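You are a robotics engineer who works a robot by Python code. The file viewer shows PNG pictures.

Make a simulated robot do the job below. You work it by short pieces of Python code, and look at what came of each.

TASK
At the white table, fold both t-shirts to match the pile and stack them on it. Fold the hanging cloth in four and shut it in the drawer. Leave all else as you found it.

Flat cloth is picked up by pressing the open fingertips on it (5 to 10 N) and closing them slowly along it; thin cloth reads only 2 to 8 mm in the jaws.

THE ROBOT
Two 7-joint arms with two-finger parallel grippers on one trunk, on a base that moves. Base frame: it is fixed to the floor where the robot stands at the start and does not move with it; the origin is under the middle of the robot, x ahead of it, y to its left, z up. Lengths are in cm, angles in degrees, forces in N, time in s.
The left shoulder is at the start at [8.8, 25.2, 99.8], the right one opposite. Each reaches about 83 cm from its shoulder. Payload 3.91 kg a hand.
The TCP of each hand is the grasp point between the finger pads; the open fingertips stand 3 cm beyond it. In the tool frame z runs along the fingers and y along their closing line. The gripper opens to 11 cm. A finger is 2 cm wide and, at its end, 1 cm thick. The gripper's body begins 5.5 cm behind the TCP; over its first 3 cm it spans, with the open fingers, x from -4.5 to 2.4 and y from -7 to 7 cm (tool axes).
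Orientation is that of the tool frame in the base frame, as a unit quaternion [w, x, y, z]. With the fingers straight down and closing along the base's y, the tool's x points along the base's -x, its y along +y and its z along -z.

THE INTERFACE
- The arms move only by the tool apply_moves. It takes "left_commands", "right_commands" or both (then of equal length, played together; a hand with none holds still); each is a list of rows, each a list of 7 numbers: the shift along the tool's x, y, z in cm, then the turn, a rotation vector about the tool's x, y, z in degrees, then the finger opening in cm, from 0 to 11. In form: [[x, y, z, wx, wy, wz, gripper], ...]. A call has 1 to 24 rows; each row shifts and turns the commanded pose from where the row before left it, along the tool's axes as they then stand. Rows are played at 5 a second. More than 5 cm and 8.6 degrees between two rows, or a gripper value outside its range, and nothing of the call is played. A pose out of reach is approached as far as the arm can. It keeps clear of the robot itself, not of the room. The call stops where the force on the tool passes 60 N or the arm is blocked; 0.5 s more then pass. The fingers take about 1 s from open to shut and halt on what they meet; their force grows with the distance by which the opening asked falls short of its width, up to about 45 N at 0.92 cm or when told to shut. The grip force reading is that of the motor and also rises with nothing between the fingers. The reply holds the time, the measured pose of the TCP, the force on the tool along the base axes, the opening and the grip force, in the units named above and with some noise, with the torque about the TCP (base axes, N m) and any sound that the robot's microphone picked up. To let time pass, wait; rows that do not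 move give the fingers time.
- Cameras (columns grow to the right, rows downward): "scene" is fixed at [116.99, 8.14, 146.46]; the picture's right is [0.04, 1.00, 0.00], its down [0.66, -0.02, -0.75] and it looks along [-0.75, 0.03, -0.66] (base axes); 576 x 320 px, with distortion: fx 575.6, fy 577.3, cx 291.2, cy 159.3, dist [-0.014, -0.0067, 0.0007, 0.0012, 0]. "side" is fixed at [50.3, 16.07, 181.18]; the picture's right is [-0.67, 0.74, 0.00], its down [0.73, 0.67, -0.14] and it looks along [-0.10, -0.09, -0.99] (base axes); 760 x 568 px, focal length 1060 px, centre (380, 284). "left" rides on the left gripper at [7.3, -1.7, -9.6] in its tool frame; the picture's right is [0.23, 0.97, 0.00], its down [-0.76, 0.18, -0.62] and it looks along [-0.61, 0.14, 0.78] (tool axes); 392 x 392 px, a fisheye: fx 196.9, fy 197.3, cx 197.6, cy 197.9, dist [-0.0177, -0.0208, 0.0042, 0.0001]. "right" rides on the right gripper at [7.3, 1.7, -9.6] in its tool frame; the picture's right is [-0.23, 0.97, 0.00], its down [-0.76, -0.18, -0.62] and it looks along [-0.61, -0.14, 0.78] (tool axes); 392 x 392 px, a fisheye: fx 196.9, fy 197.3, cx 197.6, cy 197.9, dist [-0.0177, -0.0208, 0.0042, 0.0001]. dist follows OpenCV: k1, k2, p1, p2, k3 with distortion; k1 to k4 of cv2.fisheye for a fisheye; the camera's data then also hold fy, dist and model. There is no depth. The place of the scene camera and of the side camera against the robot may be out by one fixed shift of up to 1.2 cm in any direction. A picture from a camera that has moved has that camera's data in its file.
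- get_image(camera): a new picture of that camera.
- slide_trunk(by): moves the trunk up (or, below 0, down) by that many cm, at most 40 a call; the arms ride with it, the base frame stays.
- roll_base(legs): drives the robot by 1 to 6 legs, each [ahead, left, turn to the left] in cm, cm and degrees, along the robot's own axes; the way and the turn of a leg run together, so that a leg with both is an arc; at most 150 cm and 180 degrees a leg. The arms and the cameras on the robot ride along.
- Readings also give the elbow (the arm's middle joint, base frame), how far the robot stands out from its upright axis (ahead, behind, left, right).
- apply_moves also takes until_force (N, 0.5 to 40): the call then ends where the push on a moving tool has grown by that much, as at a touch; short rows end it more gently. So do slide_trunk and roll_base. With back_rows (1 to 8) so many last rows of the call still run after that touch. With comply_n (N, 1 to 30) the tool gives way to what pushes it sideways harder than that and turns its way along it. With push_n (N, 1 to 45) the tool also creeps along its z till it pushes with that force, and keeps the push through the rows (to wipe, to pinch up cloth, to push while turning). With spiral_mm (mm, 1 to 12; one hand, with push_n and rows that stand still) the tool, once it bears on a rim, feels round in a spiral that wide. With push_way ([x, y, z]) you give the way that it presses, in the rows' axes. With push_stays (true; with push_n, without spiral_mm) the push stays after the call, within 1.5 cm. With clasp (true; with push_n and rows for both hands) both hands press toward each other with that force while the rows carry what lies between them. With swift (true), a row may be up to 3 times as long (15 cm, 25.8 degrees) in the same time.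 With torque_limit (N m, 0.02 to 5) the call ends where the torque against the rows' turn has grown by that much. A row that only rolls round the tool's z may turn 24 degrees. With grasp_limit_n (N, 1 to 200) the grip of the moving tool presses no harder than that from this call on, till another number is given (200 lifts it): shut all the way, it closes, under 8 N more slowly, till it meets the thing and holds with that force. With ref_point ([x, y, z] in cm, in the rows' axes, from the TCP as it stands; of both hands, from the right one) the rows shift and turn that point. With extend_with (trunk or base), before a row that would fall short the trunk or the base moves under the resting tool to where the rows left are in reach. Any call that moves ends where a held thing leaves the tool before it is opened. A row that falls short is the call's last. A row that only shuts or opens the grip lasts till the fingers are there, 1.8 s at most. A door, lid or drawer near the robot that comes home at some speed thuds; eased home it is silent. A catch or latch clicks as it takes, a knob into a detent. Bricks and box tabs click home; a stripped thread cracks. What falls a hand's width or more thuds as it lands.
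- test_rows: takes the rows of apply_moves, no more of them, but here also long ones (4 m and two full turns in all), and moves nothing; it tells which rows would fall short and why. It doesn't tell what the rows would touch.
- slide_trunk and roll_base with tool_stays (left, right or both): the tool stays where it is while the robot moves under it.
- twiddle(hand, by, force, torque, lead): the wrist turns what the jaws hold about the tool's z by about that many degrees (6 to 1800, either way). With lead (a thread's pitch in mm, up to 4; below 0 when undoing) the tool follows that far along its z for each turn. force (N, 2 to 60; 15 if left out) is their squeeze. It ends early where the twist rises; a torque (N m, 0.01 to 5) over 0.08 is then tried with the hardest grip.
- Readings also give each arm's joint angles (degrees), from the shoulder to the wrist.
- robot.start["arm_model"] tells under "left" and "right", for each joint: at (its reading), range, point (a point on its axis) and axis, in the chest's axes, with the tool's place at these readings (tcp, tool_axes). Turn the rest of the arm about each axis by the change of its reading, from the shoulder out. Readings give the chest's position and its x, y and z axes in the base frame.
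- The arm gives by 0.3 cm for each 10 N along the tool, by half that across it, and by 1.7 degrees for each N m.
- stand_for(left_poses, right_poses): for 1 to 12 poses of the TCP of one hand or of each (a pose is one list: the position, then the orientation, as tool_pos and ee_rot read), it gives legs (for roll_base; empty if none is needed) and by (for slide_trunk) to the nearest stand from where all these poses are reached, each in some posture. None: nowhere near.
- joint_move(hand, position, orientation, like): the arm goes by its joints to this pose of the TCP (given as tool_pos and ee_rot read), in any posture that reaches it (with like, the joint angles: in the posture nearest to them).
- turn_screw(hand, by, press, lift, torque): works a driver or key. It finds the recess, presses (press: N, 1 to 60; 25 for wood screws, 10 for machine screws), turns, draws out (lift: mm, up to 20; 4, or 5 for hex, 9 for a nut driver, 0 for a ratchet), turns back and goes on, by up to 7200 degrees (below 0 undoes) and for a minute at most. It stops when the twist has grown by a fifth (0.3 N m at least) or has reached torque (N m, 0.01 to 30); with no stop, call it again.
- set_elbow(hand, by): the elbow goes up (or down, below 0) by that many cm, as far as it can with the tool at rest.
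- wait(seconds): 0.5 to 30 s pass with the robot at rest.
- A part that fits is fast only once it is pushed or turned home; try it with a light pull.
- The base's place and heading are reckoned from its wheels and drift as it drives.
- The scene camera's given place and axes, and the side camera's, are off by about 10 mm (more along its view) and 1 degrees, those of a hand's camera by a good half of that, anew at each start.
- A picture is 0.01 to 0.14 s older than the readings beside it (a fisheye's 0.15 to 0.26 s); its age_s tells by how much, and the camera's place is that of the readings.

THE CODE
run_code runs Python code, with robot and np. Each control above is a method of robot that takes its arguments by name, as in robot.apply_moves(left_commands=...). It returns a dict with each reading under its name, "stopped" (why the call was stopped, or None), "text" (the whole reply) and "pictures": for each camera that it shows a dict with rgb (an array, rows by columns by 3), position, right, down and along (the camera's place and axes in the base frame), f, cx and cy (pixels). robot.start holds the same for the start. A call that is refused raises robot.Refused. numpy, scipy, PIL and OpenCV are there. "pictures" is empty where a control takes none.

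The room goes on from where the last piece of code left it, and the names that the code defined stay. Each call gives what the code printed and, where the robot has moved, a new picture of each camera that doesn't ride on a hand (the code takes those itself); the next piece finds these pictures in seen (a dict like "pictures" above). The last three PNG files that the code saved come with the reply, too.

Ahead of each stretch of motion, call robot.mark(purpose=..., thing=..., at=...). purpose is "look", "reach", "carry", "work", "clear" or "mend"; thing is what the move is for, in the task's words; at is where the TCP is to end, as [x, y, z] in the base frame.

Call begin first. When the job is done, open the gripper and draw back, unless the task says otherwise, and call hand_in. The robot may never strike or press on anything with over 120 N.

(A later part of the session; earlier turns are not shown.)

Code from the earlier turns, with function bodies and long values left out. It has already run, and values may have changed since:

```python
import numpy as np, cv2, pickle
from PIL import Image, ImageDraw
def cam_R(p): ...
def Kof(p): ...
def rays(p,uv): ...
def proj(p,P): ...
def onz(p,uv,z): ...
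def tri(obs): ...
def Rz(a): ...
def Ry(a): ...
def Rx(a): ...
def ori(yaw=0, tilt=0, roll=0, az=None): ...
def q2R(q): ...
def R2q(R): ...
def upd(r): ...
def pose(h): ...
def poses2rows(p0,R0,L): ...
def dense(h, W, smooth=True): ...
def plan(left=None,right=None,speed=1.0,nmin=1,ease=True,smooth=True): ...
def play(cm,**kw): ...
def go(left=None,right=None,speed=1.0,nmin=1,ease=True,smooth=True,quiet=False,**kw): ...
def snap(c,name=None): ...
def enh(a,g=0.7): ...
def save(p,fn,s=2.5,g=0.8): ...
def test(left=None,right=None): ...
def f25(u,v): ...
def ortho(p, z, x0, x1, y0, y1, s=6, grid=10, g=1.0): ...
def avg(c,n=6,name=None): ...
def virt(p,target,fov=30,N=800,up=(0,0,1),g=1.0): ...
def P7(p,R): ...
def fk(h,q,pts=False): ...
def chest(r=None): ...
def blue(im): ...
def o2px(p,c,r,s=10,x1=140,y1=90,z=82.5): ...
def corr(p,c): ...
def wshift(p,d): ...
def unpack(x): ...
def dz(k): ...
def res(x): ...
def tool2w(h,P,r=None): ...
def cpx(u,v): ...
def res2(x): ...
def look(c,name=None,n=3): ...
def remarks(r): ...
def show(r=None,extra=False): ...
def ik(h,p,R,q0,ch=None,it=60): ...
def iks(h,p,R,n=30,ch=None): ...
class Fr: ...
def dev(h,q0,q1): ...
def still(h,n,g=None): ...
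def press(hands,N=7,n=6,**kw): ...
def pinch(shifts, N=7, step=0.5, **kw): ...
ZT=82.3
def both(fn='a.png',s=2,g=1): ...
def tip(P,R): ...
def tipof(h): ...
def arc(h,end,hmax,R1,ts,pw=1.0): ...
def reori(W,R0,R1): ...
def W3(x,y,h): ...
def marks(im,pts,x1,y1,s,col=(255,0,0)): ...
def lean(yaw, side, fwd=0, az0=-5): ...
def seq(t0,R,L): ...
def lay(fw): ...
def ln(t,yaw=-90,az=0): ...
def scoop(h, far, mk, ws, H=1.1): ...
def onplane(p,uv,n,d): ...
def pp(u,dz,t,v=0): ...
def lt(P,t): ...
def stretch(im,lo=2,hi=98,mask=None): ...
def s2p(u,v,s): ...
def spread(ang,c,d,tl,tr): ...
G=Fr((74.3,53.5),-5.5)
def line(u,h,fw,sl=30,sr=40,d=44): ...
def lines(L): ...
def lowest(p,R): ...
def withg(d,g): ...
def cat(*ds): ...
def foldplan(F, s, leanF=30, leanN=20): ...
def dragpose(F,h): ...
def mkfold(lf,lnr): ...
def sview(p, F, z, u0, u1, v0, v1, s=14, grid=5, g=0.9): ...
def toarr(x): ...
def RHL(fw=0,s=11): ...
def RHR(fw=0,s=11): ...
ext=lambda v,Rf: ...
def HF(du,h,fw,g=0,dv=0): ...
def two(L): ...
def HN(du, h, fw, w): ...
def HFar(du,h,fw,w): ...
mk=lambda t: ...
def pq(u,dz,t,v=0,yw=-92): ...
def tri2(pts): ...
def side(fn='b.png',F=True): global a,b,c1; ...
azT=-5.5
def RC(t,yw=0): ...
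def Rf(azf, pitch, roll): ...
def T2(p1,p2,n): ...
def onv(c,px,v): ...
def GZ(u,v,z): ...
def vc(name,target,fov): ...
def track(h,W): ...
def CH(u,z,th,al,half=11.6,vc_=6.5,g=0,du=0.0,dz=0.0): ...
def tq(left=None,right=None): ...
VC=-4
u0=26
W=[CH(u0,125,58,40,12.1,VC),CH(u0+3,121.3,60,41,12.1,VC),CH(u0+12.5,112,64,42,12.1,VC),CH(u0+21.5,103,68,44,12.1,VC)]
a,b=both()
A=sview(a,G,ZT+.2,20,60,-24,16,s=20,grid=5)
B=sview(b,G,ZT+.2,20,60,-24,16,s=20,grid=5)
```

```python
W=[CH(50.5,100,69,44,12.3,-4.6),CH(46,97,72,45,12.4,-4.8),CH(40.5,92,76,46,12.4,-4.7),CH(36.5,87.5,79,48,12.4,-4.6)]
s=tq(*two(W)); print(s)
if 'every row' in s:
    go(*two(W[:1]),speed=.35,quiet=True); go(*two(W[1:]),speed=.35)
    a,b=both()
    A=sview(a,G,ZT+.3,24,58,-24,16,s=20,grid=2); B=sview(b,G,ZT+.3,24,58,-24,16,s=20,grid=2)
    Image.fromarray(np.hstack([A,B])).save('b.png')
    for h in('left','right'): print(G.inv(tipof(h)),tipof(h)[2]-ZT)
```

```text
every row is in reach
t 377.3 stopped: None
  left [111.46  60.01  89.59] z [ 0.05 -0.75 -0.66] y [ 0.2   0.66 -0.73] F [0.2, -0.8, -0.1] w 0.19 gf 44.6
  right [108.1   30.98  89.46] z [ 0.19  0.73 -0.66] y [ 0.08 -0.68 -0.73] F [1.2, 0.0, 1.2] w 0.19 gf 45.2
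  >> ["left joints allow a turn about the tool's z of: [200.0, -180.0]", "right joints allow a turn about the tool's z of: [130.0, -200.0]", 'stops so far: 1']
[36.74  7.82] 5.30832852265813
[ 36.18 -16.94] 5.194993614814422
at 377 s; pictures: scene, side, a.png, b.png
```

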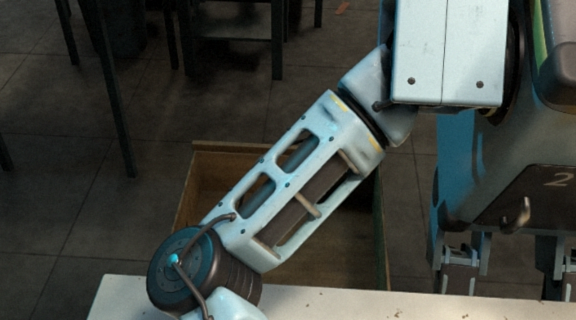

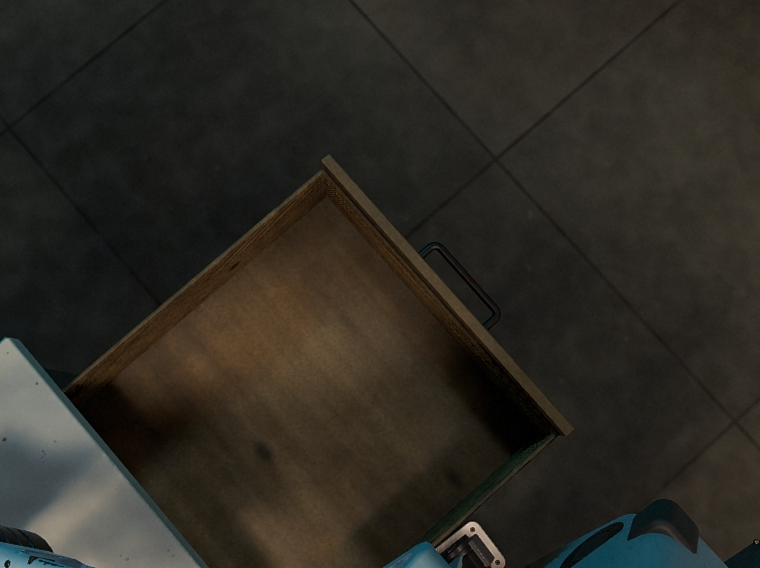

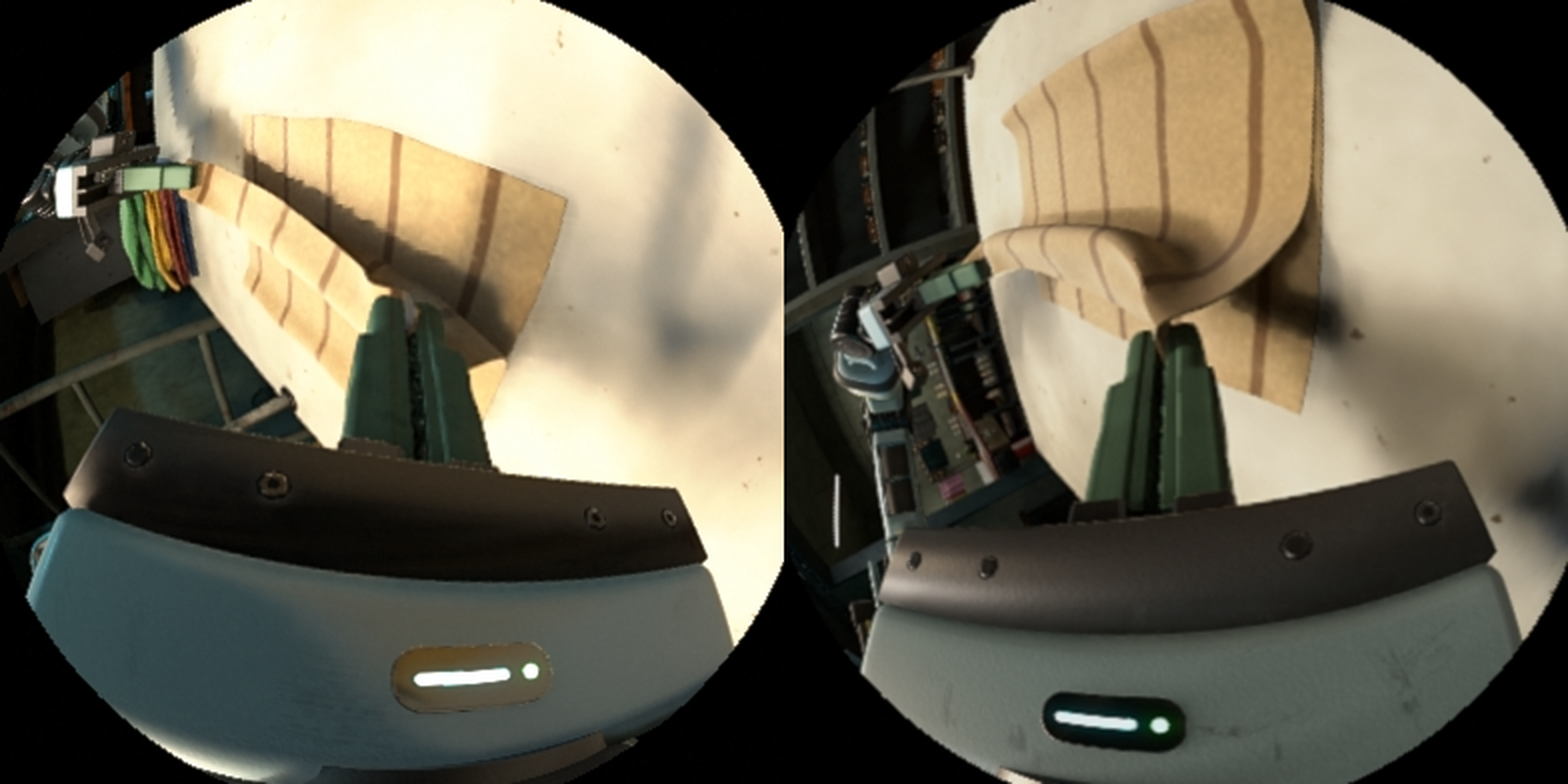

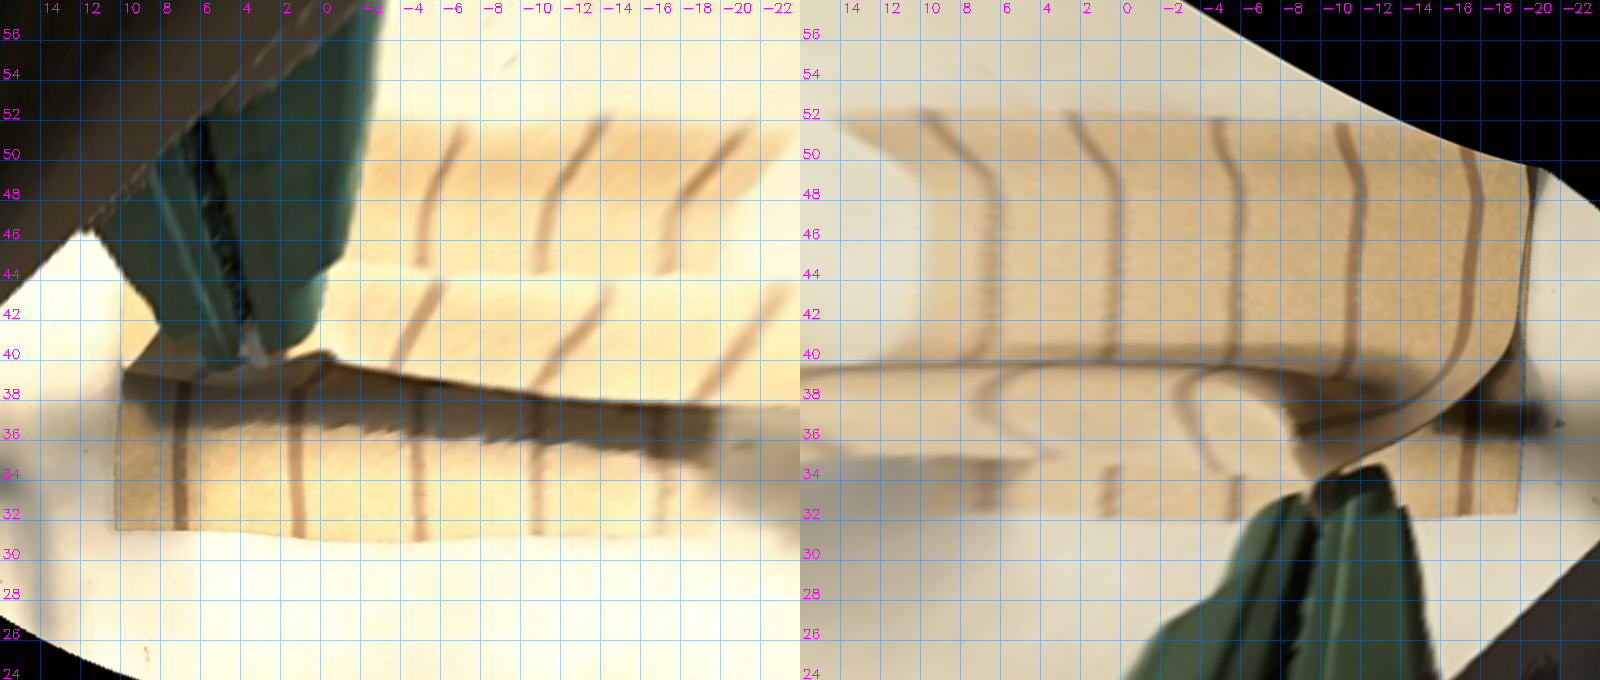

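```python
W=[CH(34.3,85.4,84,48,12.5,-4.7,du=-.45),CH(33.0,84.1,87,48,12.55,-4.75,du=-.55)]
go(*two(W),speed=.25,quiet=True)
robot.mark(purpose="clear",thing="cloth (let go of the corners)",at=list(map(float,CH(35,94,85,25,15,-4.7)[1][0])))
go(*two([CH(33.0,84.2,87,48,12.55,-4.75,du=-.55,g=1.6)]),nmin=4,ease=False,quiet=True)
W=[CH(33.0,84.9,87,48,15,-4.75,du=-.55,g=1.8),CH(33.2,87,87,44,17,-4.75,du=-.55,g=2.2)]
go(*two(W),speed=.35)
a,b=both()
A=sview(a,G,ZT+.3,24,58,-24,16,s=20,grid=2); B=sview(b,G,ZT+.3,24,58,-24,16,s=20,grid=2)
Image.fromarray(np.hstack([A,B])).save('b.png')
```

```text
t 381.3 stopped: None
  left [108.36  64.68  89.14] z [-0.03 -0.7  -0.72] y [ 0.1   0.71 -0.7 ] F [0.4, -0.7, -0.1] w 2.05 gf 0.0
  right [105.1   26.56  89.17] z [ 0.11  0.69 -0.72] y [-0.03 -0.72 -0.69] F [1.3, -0.3, 0.9] w 2.2 gf 0.1
  >> ["left joints allow a turn about the tool's z of: [210.0, -140.0]", "right joints allow a turn about the tool's z of: [130.0, -210.0]", 'stops so far: 1']
at 381 s; pictures: scene, side, a.png, b.png
```

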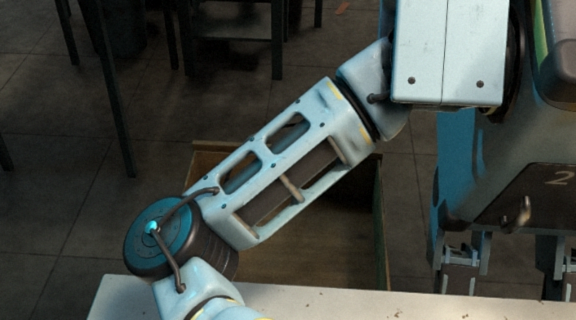

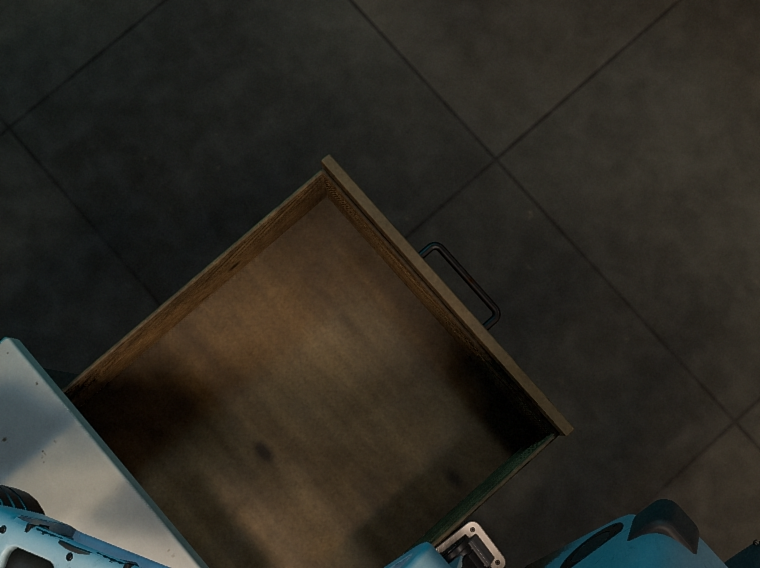

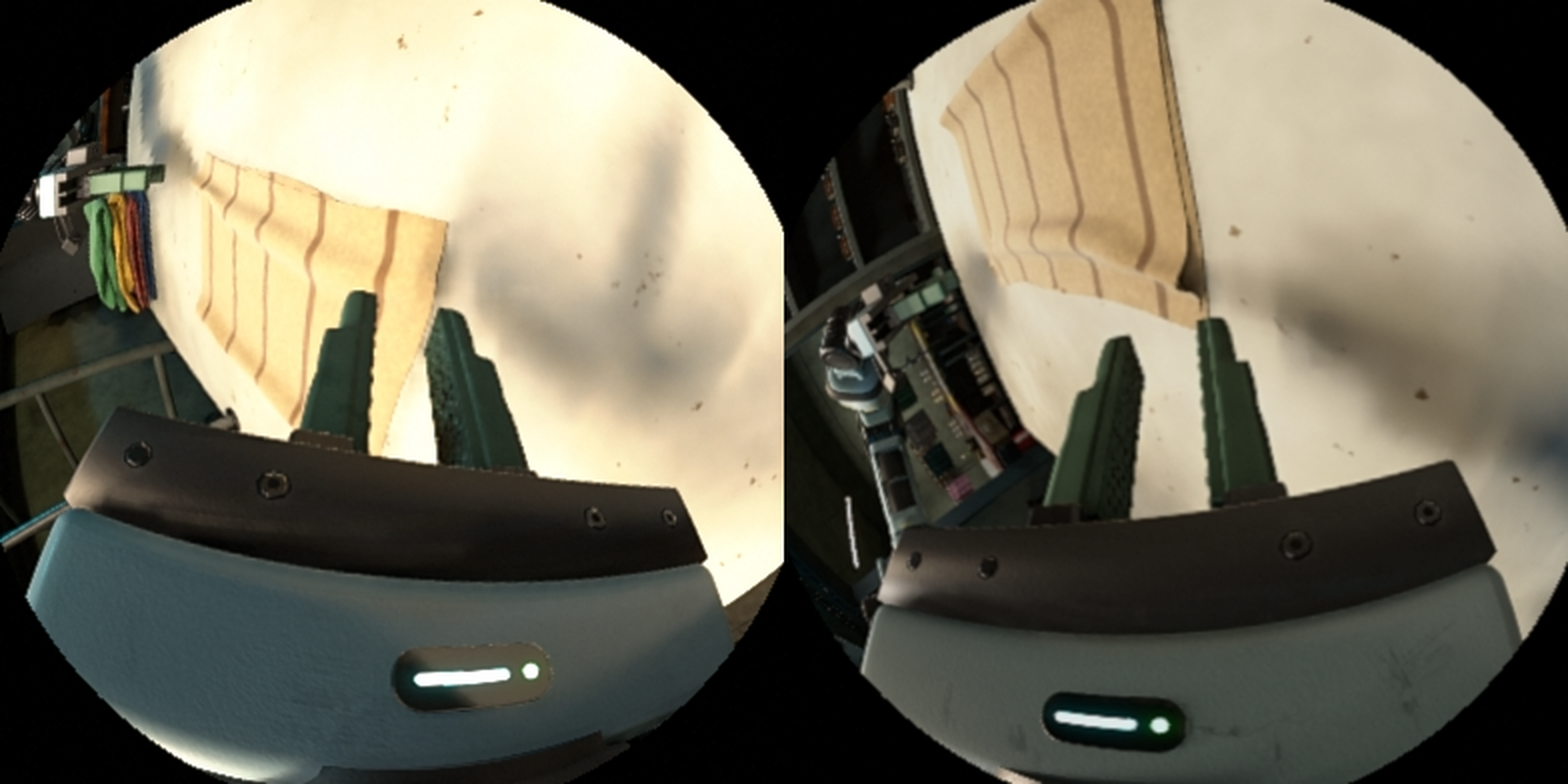

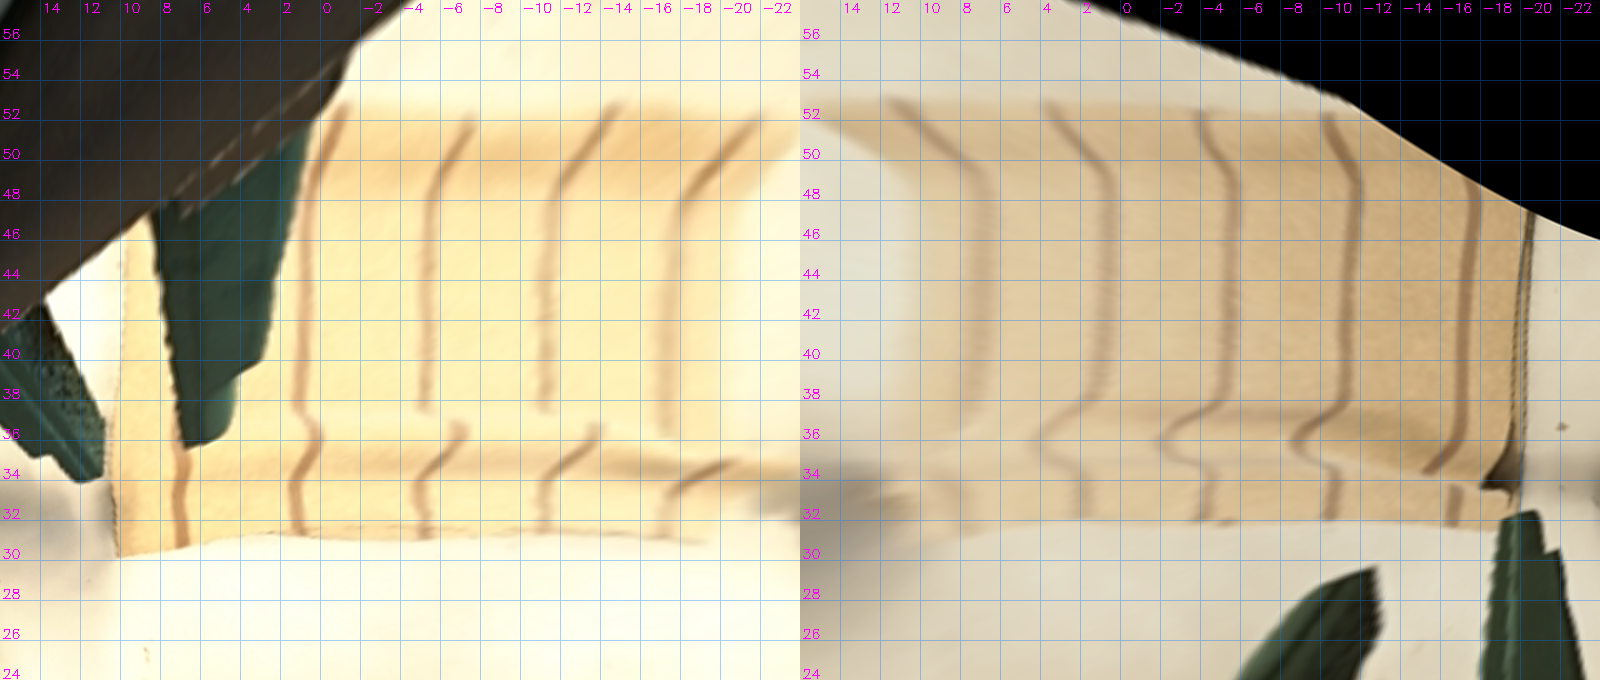

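```python
def RN(fw=14,s=0): return lean(azT,s,fw,azT)
def RF_(fw=4,s=0): return lean(azT-180,s,fw,azT)
for fn,ff in[(14,4),(12,0),(18,8),(20,12),(8,6)]:
    WL=[(tip(G(32,4,10),lean(azT,-20,8,azT)),lean(azT,-20,8,azT),4),(tip(G(33,-5,4.5),RN(fn)),RN(fn),5.5),(tip(G(33,-5,0),RN(fn)),RN(fn),5.5),(tip(G(31,-5,19),RN(fn)),RN(fn),0)]
    WR=[(tip(G(43,-15,10),lean(azT-180,20,4,azT)),lean(azT-180,20,4,azT),4),(tip(G(48.5,-5.5,4.5),RF_(ff)),RF_(ff),5.5),(tip(G(48.5,-5.5,0),RF_(ff)),RF_(ff),5.5),(tip(G(46.5,-5.5,19),RF_(ff)),RF_(ff),0)]
    print(fn,ff,tq(WL,WR))
```

```text
14 4 every row is in reach
12 0 every row is in reach
18 8 every row is in reach
20 12 every row is in reach
8 6 every row is in reach
at 381 s; pictures: scene, side
```

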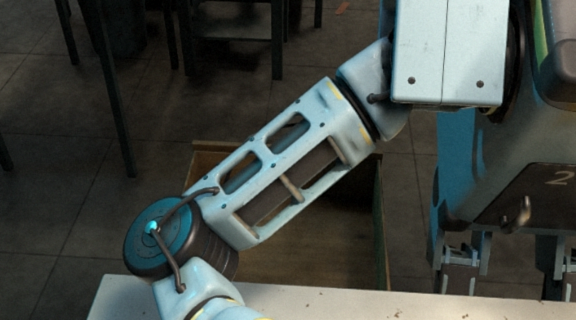

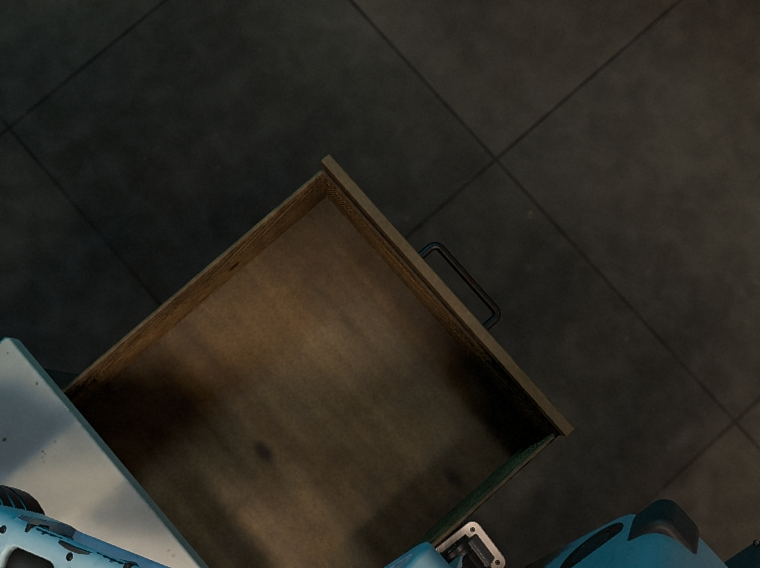

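```python
fn,ff=8,2
WL=[(tip(G(32,4,9),lean(azT,-20,6,azT)),lean(azT,-20,6,azT),4),(tip(G(33,-4.8,5),RN(fn)),RN(fn),5.5)]
WR=[(tip(G(43,-15,9),lean(azT-180,20,3,azT)),lean(azT-180,20,3,azT),4),(tip(G(48,-5.5,5),RF_(ff)),RF_(ff),5.5)]
s=tq(WL+[(tip(G(33,-5,0),RN(fn)),RN(fn),5.5)],WR+[(tip(G(48.5,-5.5,0),RF_(ff)),RF_(ff),5.5)]); print(s)
if 'every row' in s:
    robot.mark(purpose="reach",thing="cloth (middle line, both layers)",at=list(map(float,G(48,-5.5,3))))
    go(WL,WR,speed=.8)
    a,b=both()
    A=sview(a,G,ZT+.4,24,58,-24,16,s=20,grid=2); B=sview(b,G,ZT+.4,24,58,-24,16,s=20,grid=2)
    Image.fromarray(np.hstack([A,B])).save('b.png')
```

```text
every row is in reach
t 383.6 stopped: None
  left [106.27  45.6   90.25] z [ 0.15 -0.01 -0.99] y [0.1  1.   0.01] F [1.0, 0.3, 0.2] w 5.55 gf 0.0
  right [121.47  43.53  90.22] z [ 0.03 -0.01 -1.  ] y [-0.09 -1.    0.  ] F [-0.1, -0.7, -0.1] w 5.49 gf 0.0
  >> ["left joints allow a turn about the tool's z of: [230.0, -100.0]", "right joints allow a turn about the tool's z of: [130.0, -220.0]", 'stops so far: 1']
at 384 s; pictures: scene, side, a.png, b.png
```

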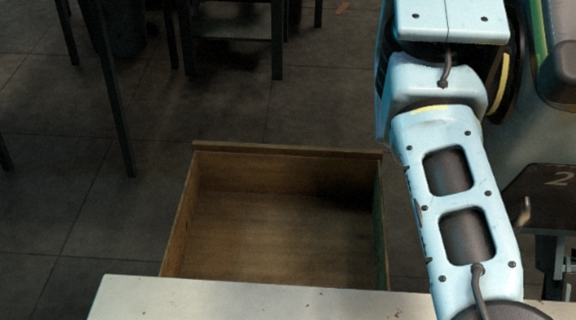

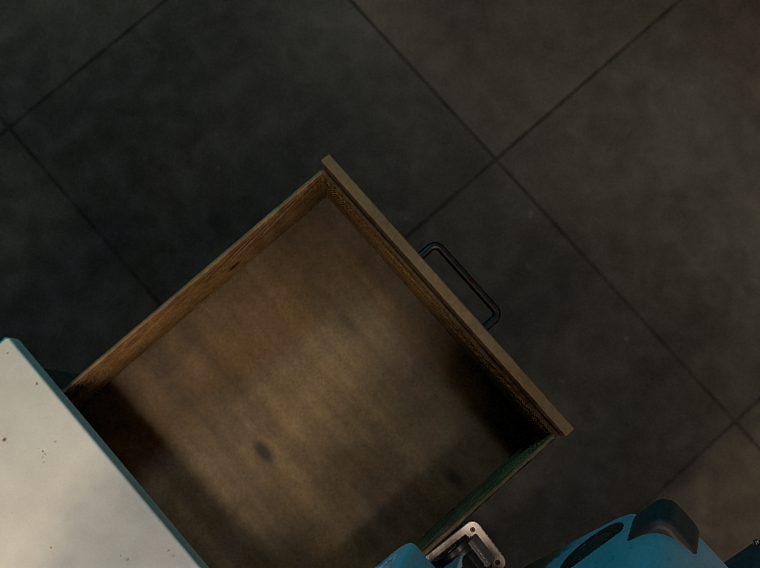

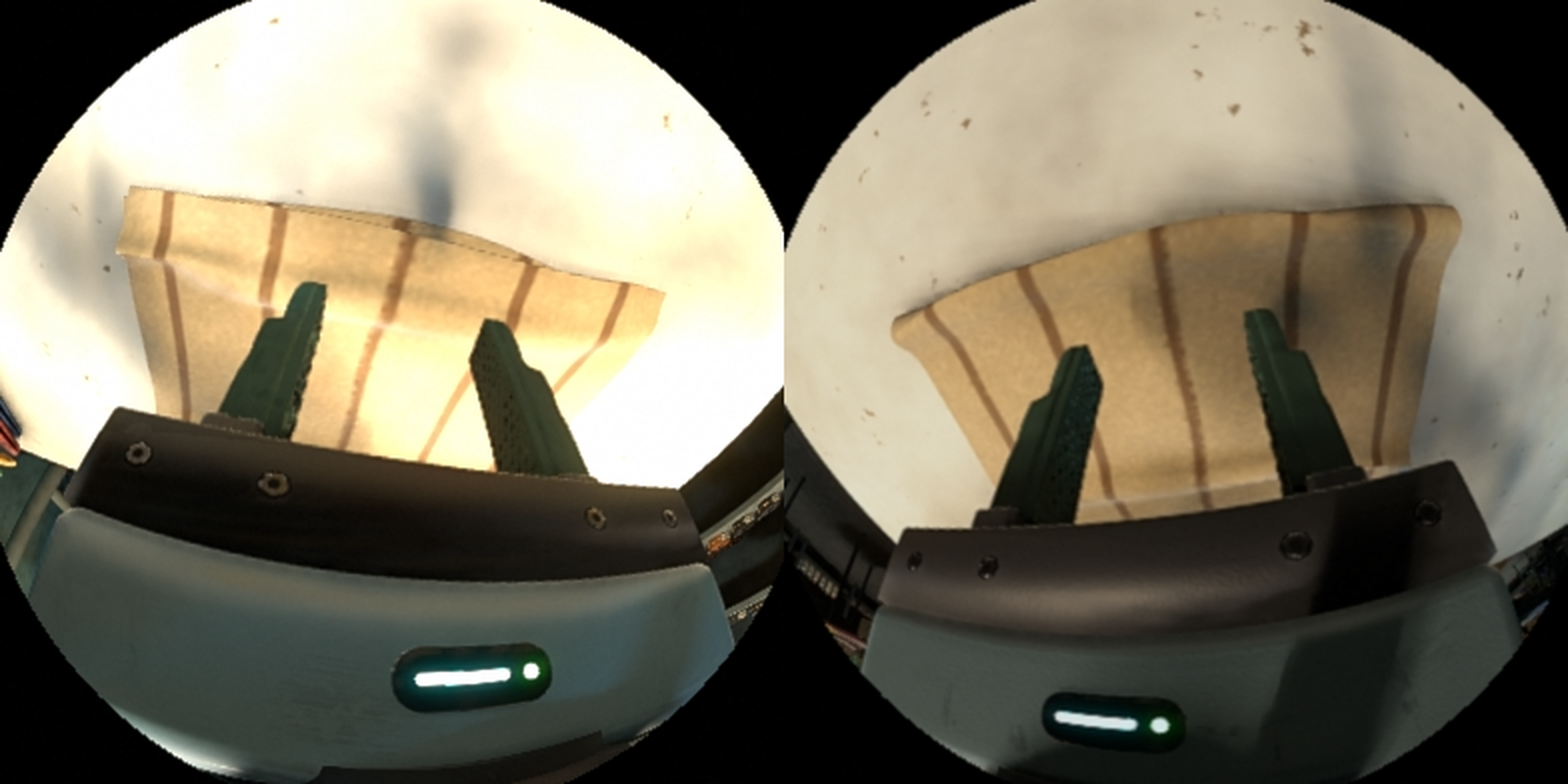

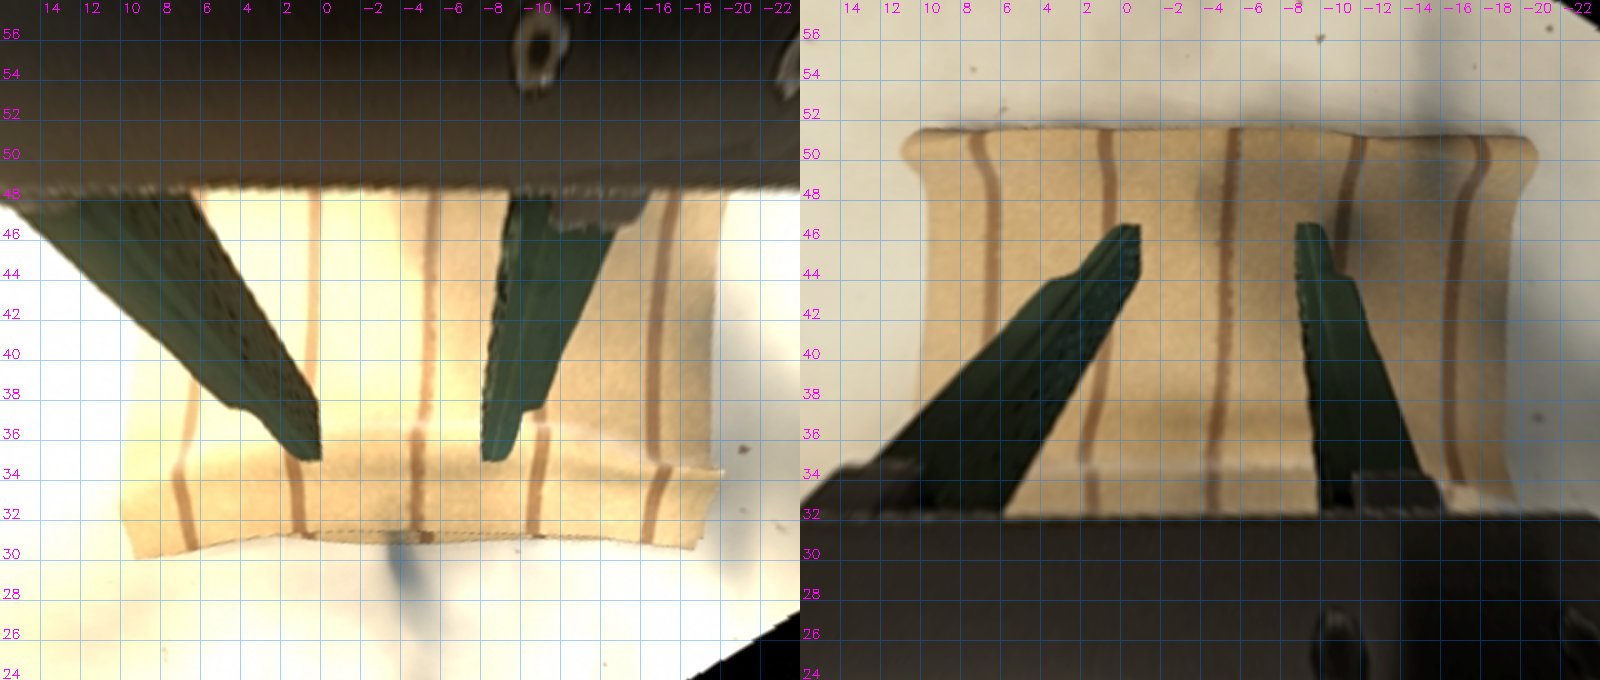

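```python
go(left=[(tip(G(32.7,-4.75,1.0),RN(fn)),RN(fn),5.5)],right=[(tip(G(48.3,-5.15,1.2),RF_(ff)),RF_(ff),5.5)],nmin=3,quiet=True)
press(['left','right'],7,7)
pinch({'left':[0,0,0],'right':[0,0,0]},7)
print(G.inv(tipof('left')),G.inv(tipof('right')))
a,b=both()
```

```text
t 386.2 stopped: None
  left [106.09  45.57  85.27] z [ 0.14 -0.01 -0.99] y [0.09 1.   0.  ] F [1.4, 0.6, 7.6] w 5.42 gf 0.1
  right [121.84  43.71  85.36] z [ 0.04  0.   -1.  ] y [-0.09 -1.   -0.  ] F [0.1, -1.8, 8.2] w 5.49 gf 0.1
  >> ["left joints allow a turn about the tool's z of: [260.0, -110.0]", "right joints allow a turn about the tool's z of: [130.0, -220.0]", 'stops so far: 1']
t 400.2 stopped: None
  left [106.13  45.6   85.28] z [ 0.13 -0.02 -0.99] y [ 0.09  1.   -0.01] F [1.5, -0.1, 6.1] w 0.96 gf 45.7
  right [121.84  43.72  85.37] z [ 0.04  0.   -1.  ] y [-0.1  -1.   -0.01] F [-0.5, -1.4, 6.9] w 0.34 gf 44.6
  >> ["left joints allow a turn about the tool's z of: [260.0, -110.0]", "right joints allow a turn about the tool's z of: [130.0, -220.0]", 'stops so far: 1']
[32.84 -4.83] [48.38 -5.16]
at 400 s; pictures: scene, side, a.png
```

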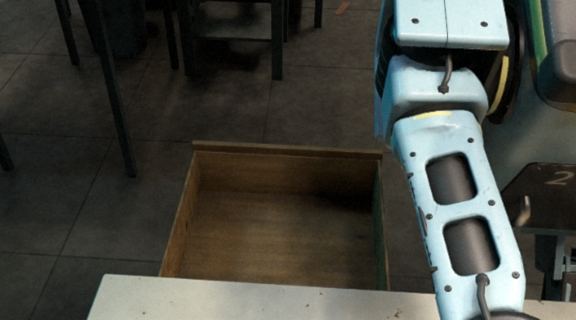

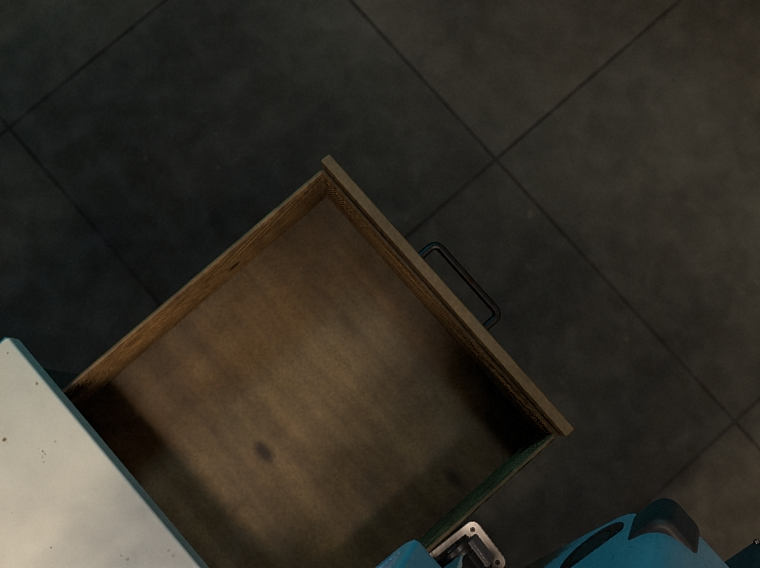

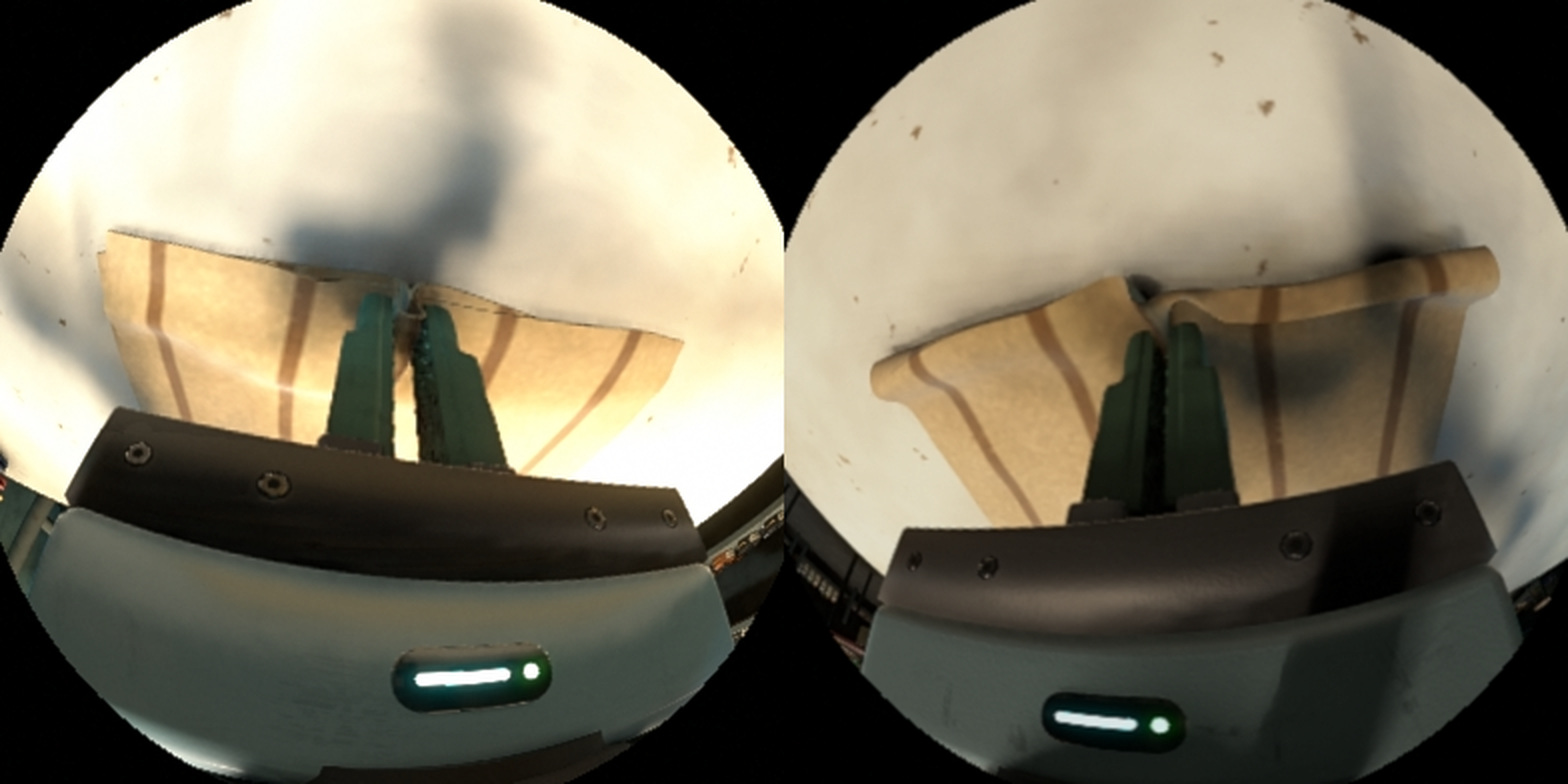

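```python
def DR(du,h,s=0,dv=0,g=0,sp=0):
    return (tip(G(32.85+du-sp,-4.8+dv,h),RN(fn,s)),RN(fn,s),g),(tip(G(48.4+du+sp,-5.15+dv,h+.1),RF_(ff,s)),RF_(ff,s),g)
robot.mark(purpose="work",thing="cloth (lift by its middle to fold it in four)",at=list(map(float,DR(-4,19)[1][0])))
W=[DR(0,4),DR(-1,11),DR(-4,19)]
s=tq(*two(W)); print(s)
if 'every row' in s:
    go(*two(W),speed=.45)
    a,b=both()
```

```text
every row is in reach
t 402.8 stopped: None
  left [102.12  45.96 103.94] z [ 0.14 -0.01 -0.99] y [0.1 1.  0. ] F [1.5, 0.1, -0.3] w 0.96 gf 45.1
  right [117.97  44.11 103.99] z [ 0.03 -0.01 -1.  ] y [-0.1 -1.   0. ] F [-0.4, -0.6, -0.2] w 0.34 gf 44.6
  >> ["left joints allow a turn about the tool's z of: [210.0, -80.0]", "right joints allow a turn about the tool's z of: [110.0, -230.0]", 'stops so far: 1']
at 404 s; pictures: scene, side, a.png
```

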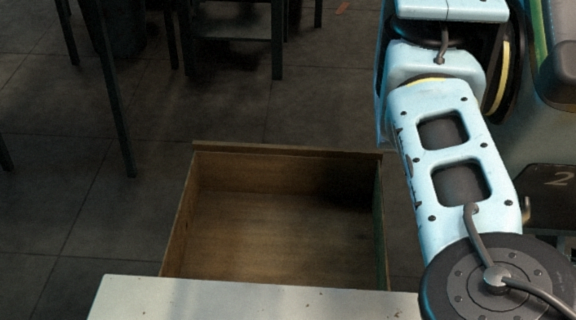

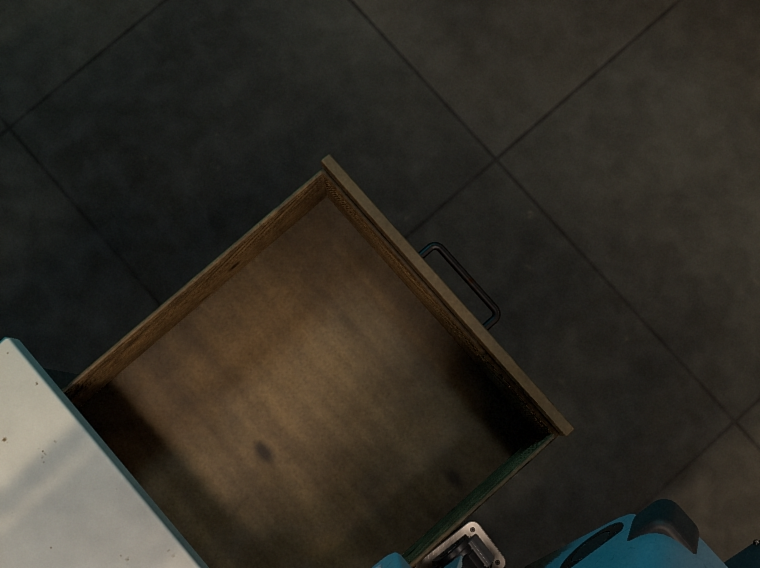

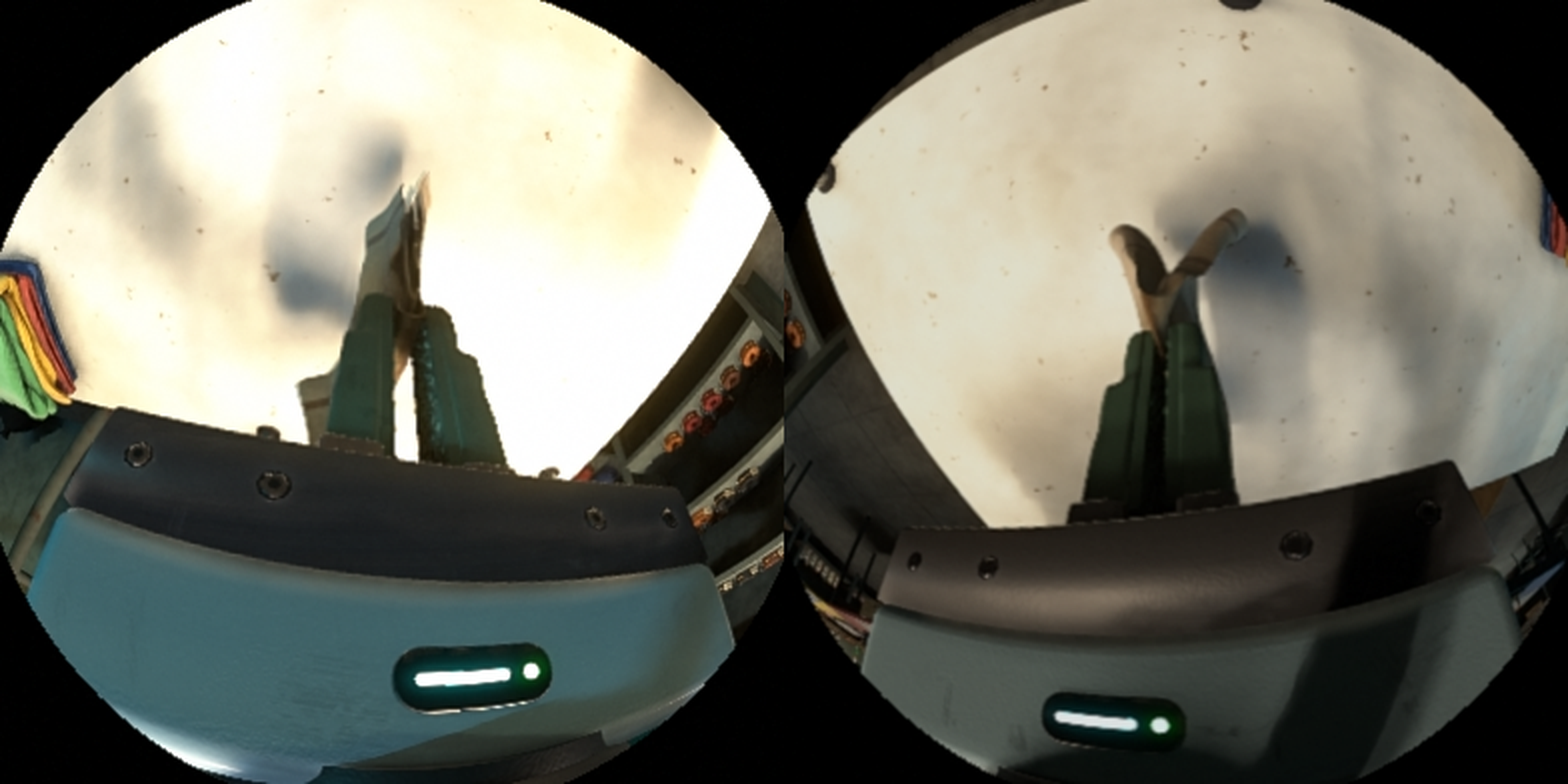

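```python
robot.mark(purpose="carry",thing="folded cloth into the drawer",at=[54,10,71])
r=upd(robot.roll_base(legs=[[-10.4,4.8,0],[0,0,-89.5]])); show(r,True)
for h in('left','right'): print(G.inv(tipof(h)),tipof(h)[2])
a=look('left','dL0',3); b=look('right','dR0',3); both()
A=sview(a,G,77.3,-46,6,-72,-20,s=15,grid=5); B=sview(b,G,77.3,-46,6,-72,-20,s=15,grid=5)
Image.fromarray(np.hstack([A,B])).save('b.png')
```

```text
t 409.0 stopped: None
  left [ 47.19  13.86 103.92] z [-0.   -0.14 -0.99] y [ 1.   -0.08  0.01] F [-0.3, -1.7, 0.4] w 0.93 gf 44.4
     J [125.5, 14.7, -84.4, 108.3, 92.6, -95.6, 94.0] elb [77.91, 14.5, 119.71]
  right [ 45.63  -1.96 104.  ] z [-0.01 -0.03 -1.  ] y [-1.    0.08  0.  ] F [-0.2, 0.6, -0.3] w 0.31 gf 44.7
     J [116.5, 2.7, -72.5, 63.1, -99.7, 104.9, 58.4] elb [23.39, 18.29, 115.1]
  base [50.44, 55.69, -94.9] chest [50.18, 51.32, 115.04] trunk [-40.5, 11.0] out [68.0, 29.0, 36.0, 32.0]
  >> ['stops so far: 1']
[-23.16 -42.48] 100.95062541651407
[-23.23 -58.05] 101.00149992950331
at 411 s; pictures: scene, side, a.png, b.png
```

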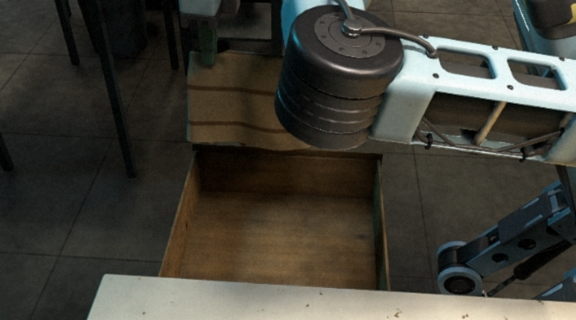

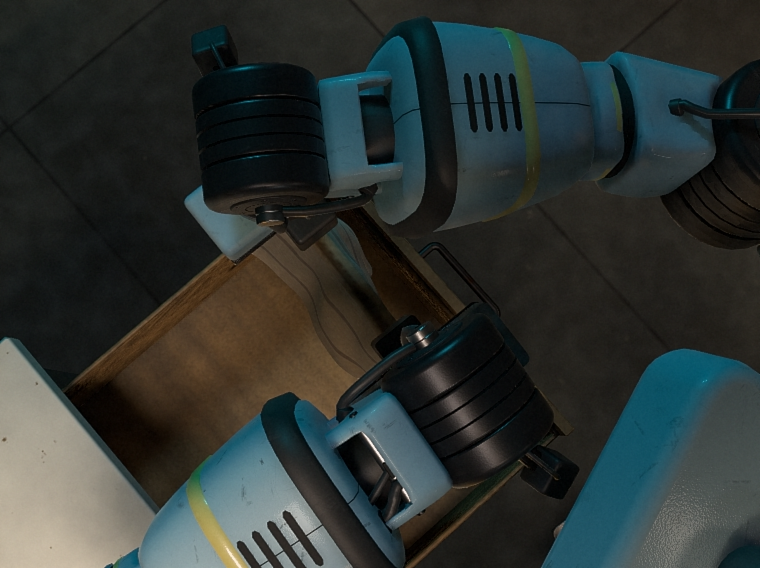

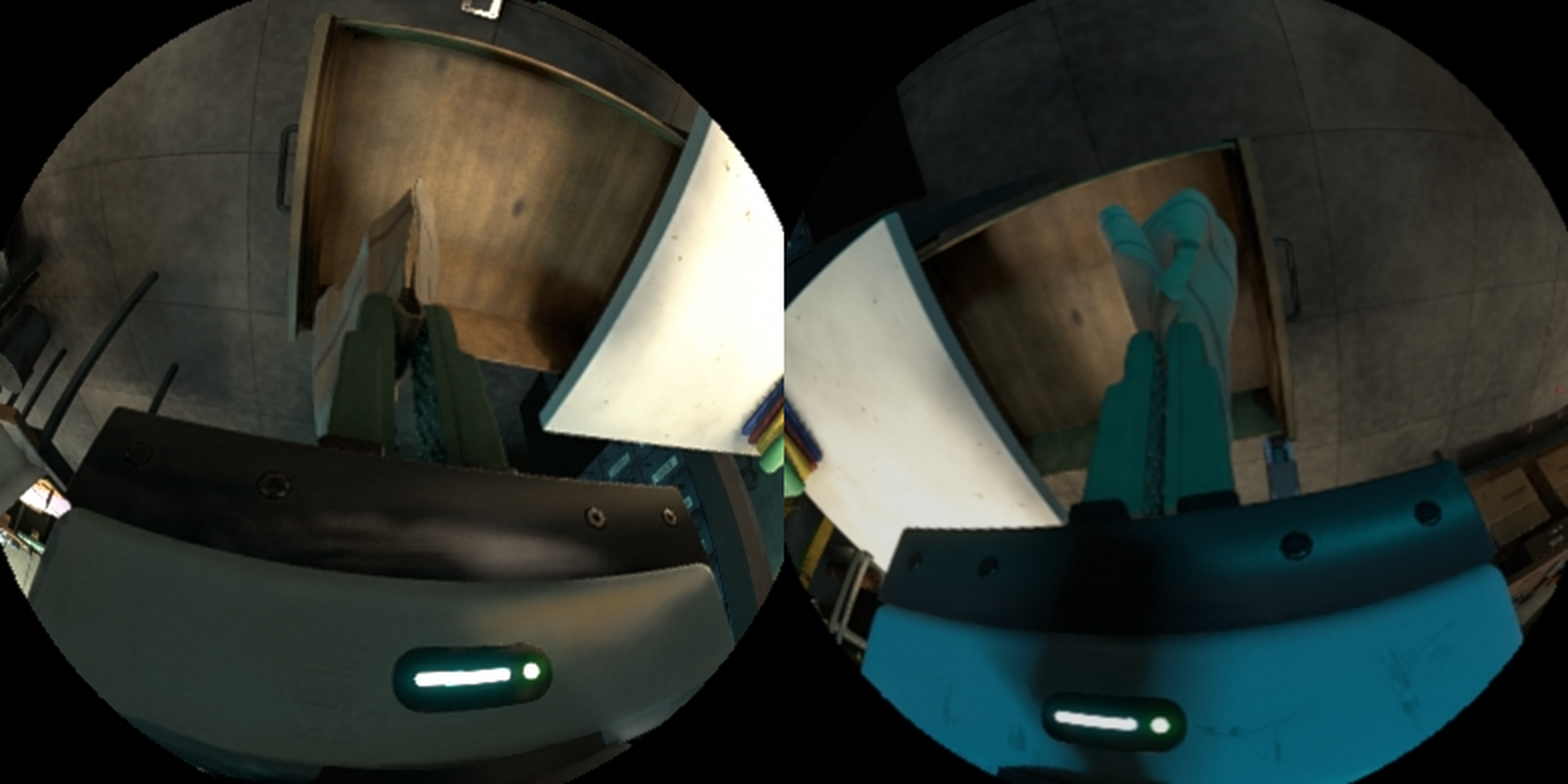

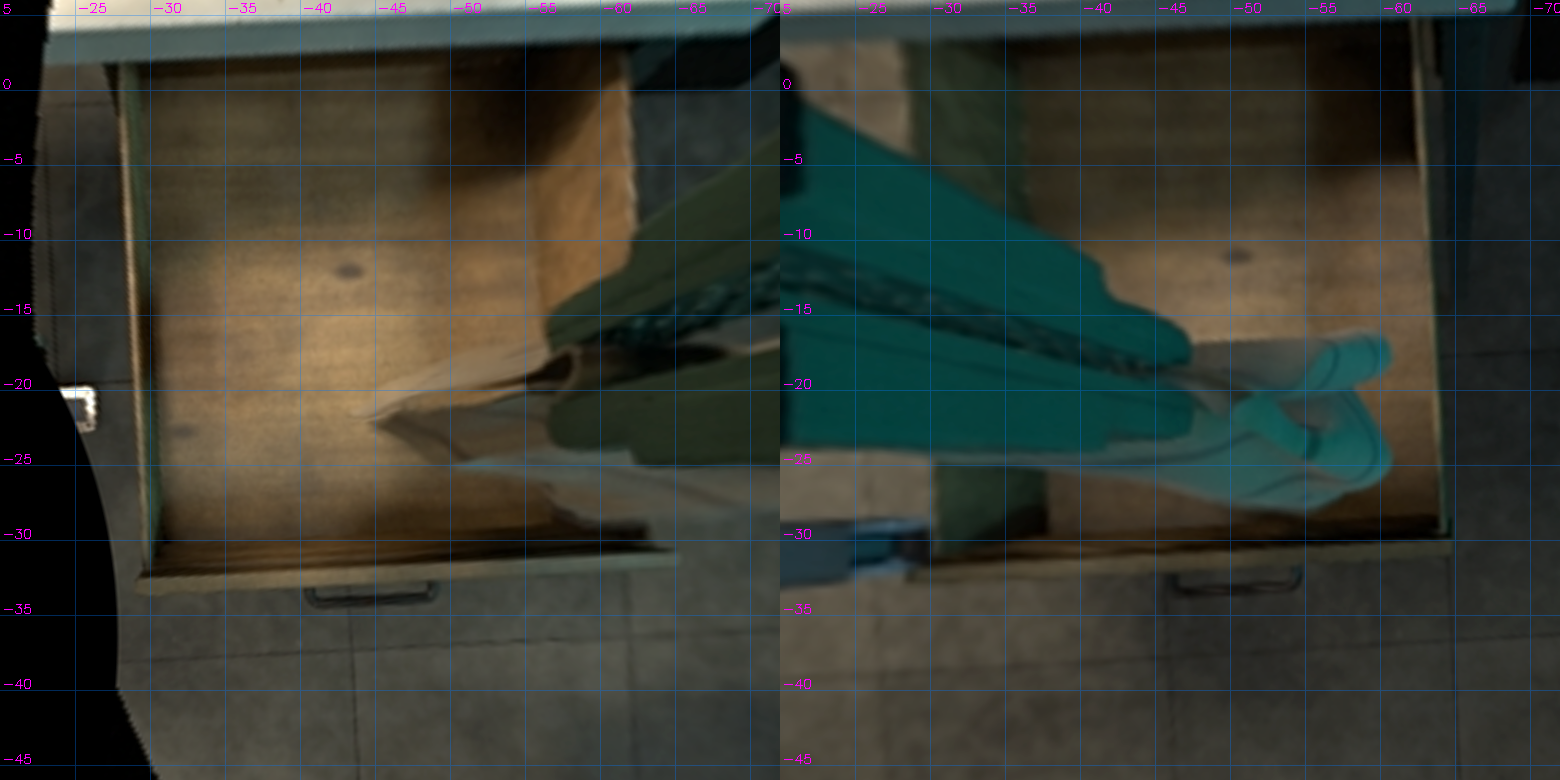

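```python
a=look('left','dL1',5); b=look('right','dR1',5); sc=look('scene',n=5)
im,c1=virt(a,G(-23,-46,12),fov=60,N=700,up=G.v,g=.7); im2,c2=virt(b,G(-23,-55,12),fov=60,N=700,up=G.v,g=.7)
Image.fromarray(np.hstack([im,im2])).save('b.png')
Image.fromarray(enh(sc['rgb'][0:220,130:420],.55)).resize((1160,880),Image.LANCZOS).save('a.png')
```

```text
at 411 s; pictures: b.png, a.png
```

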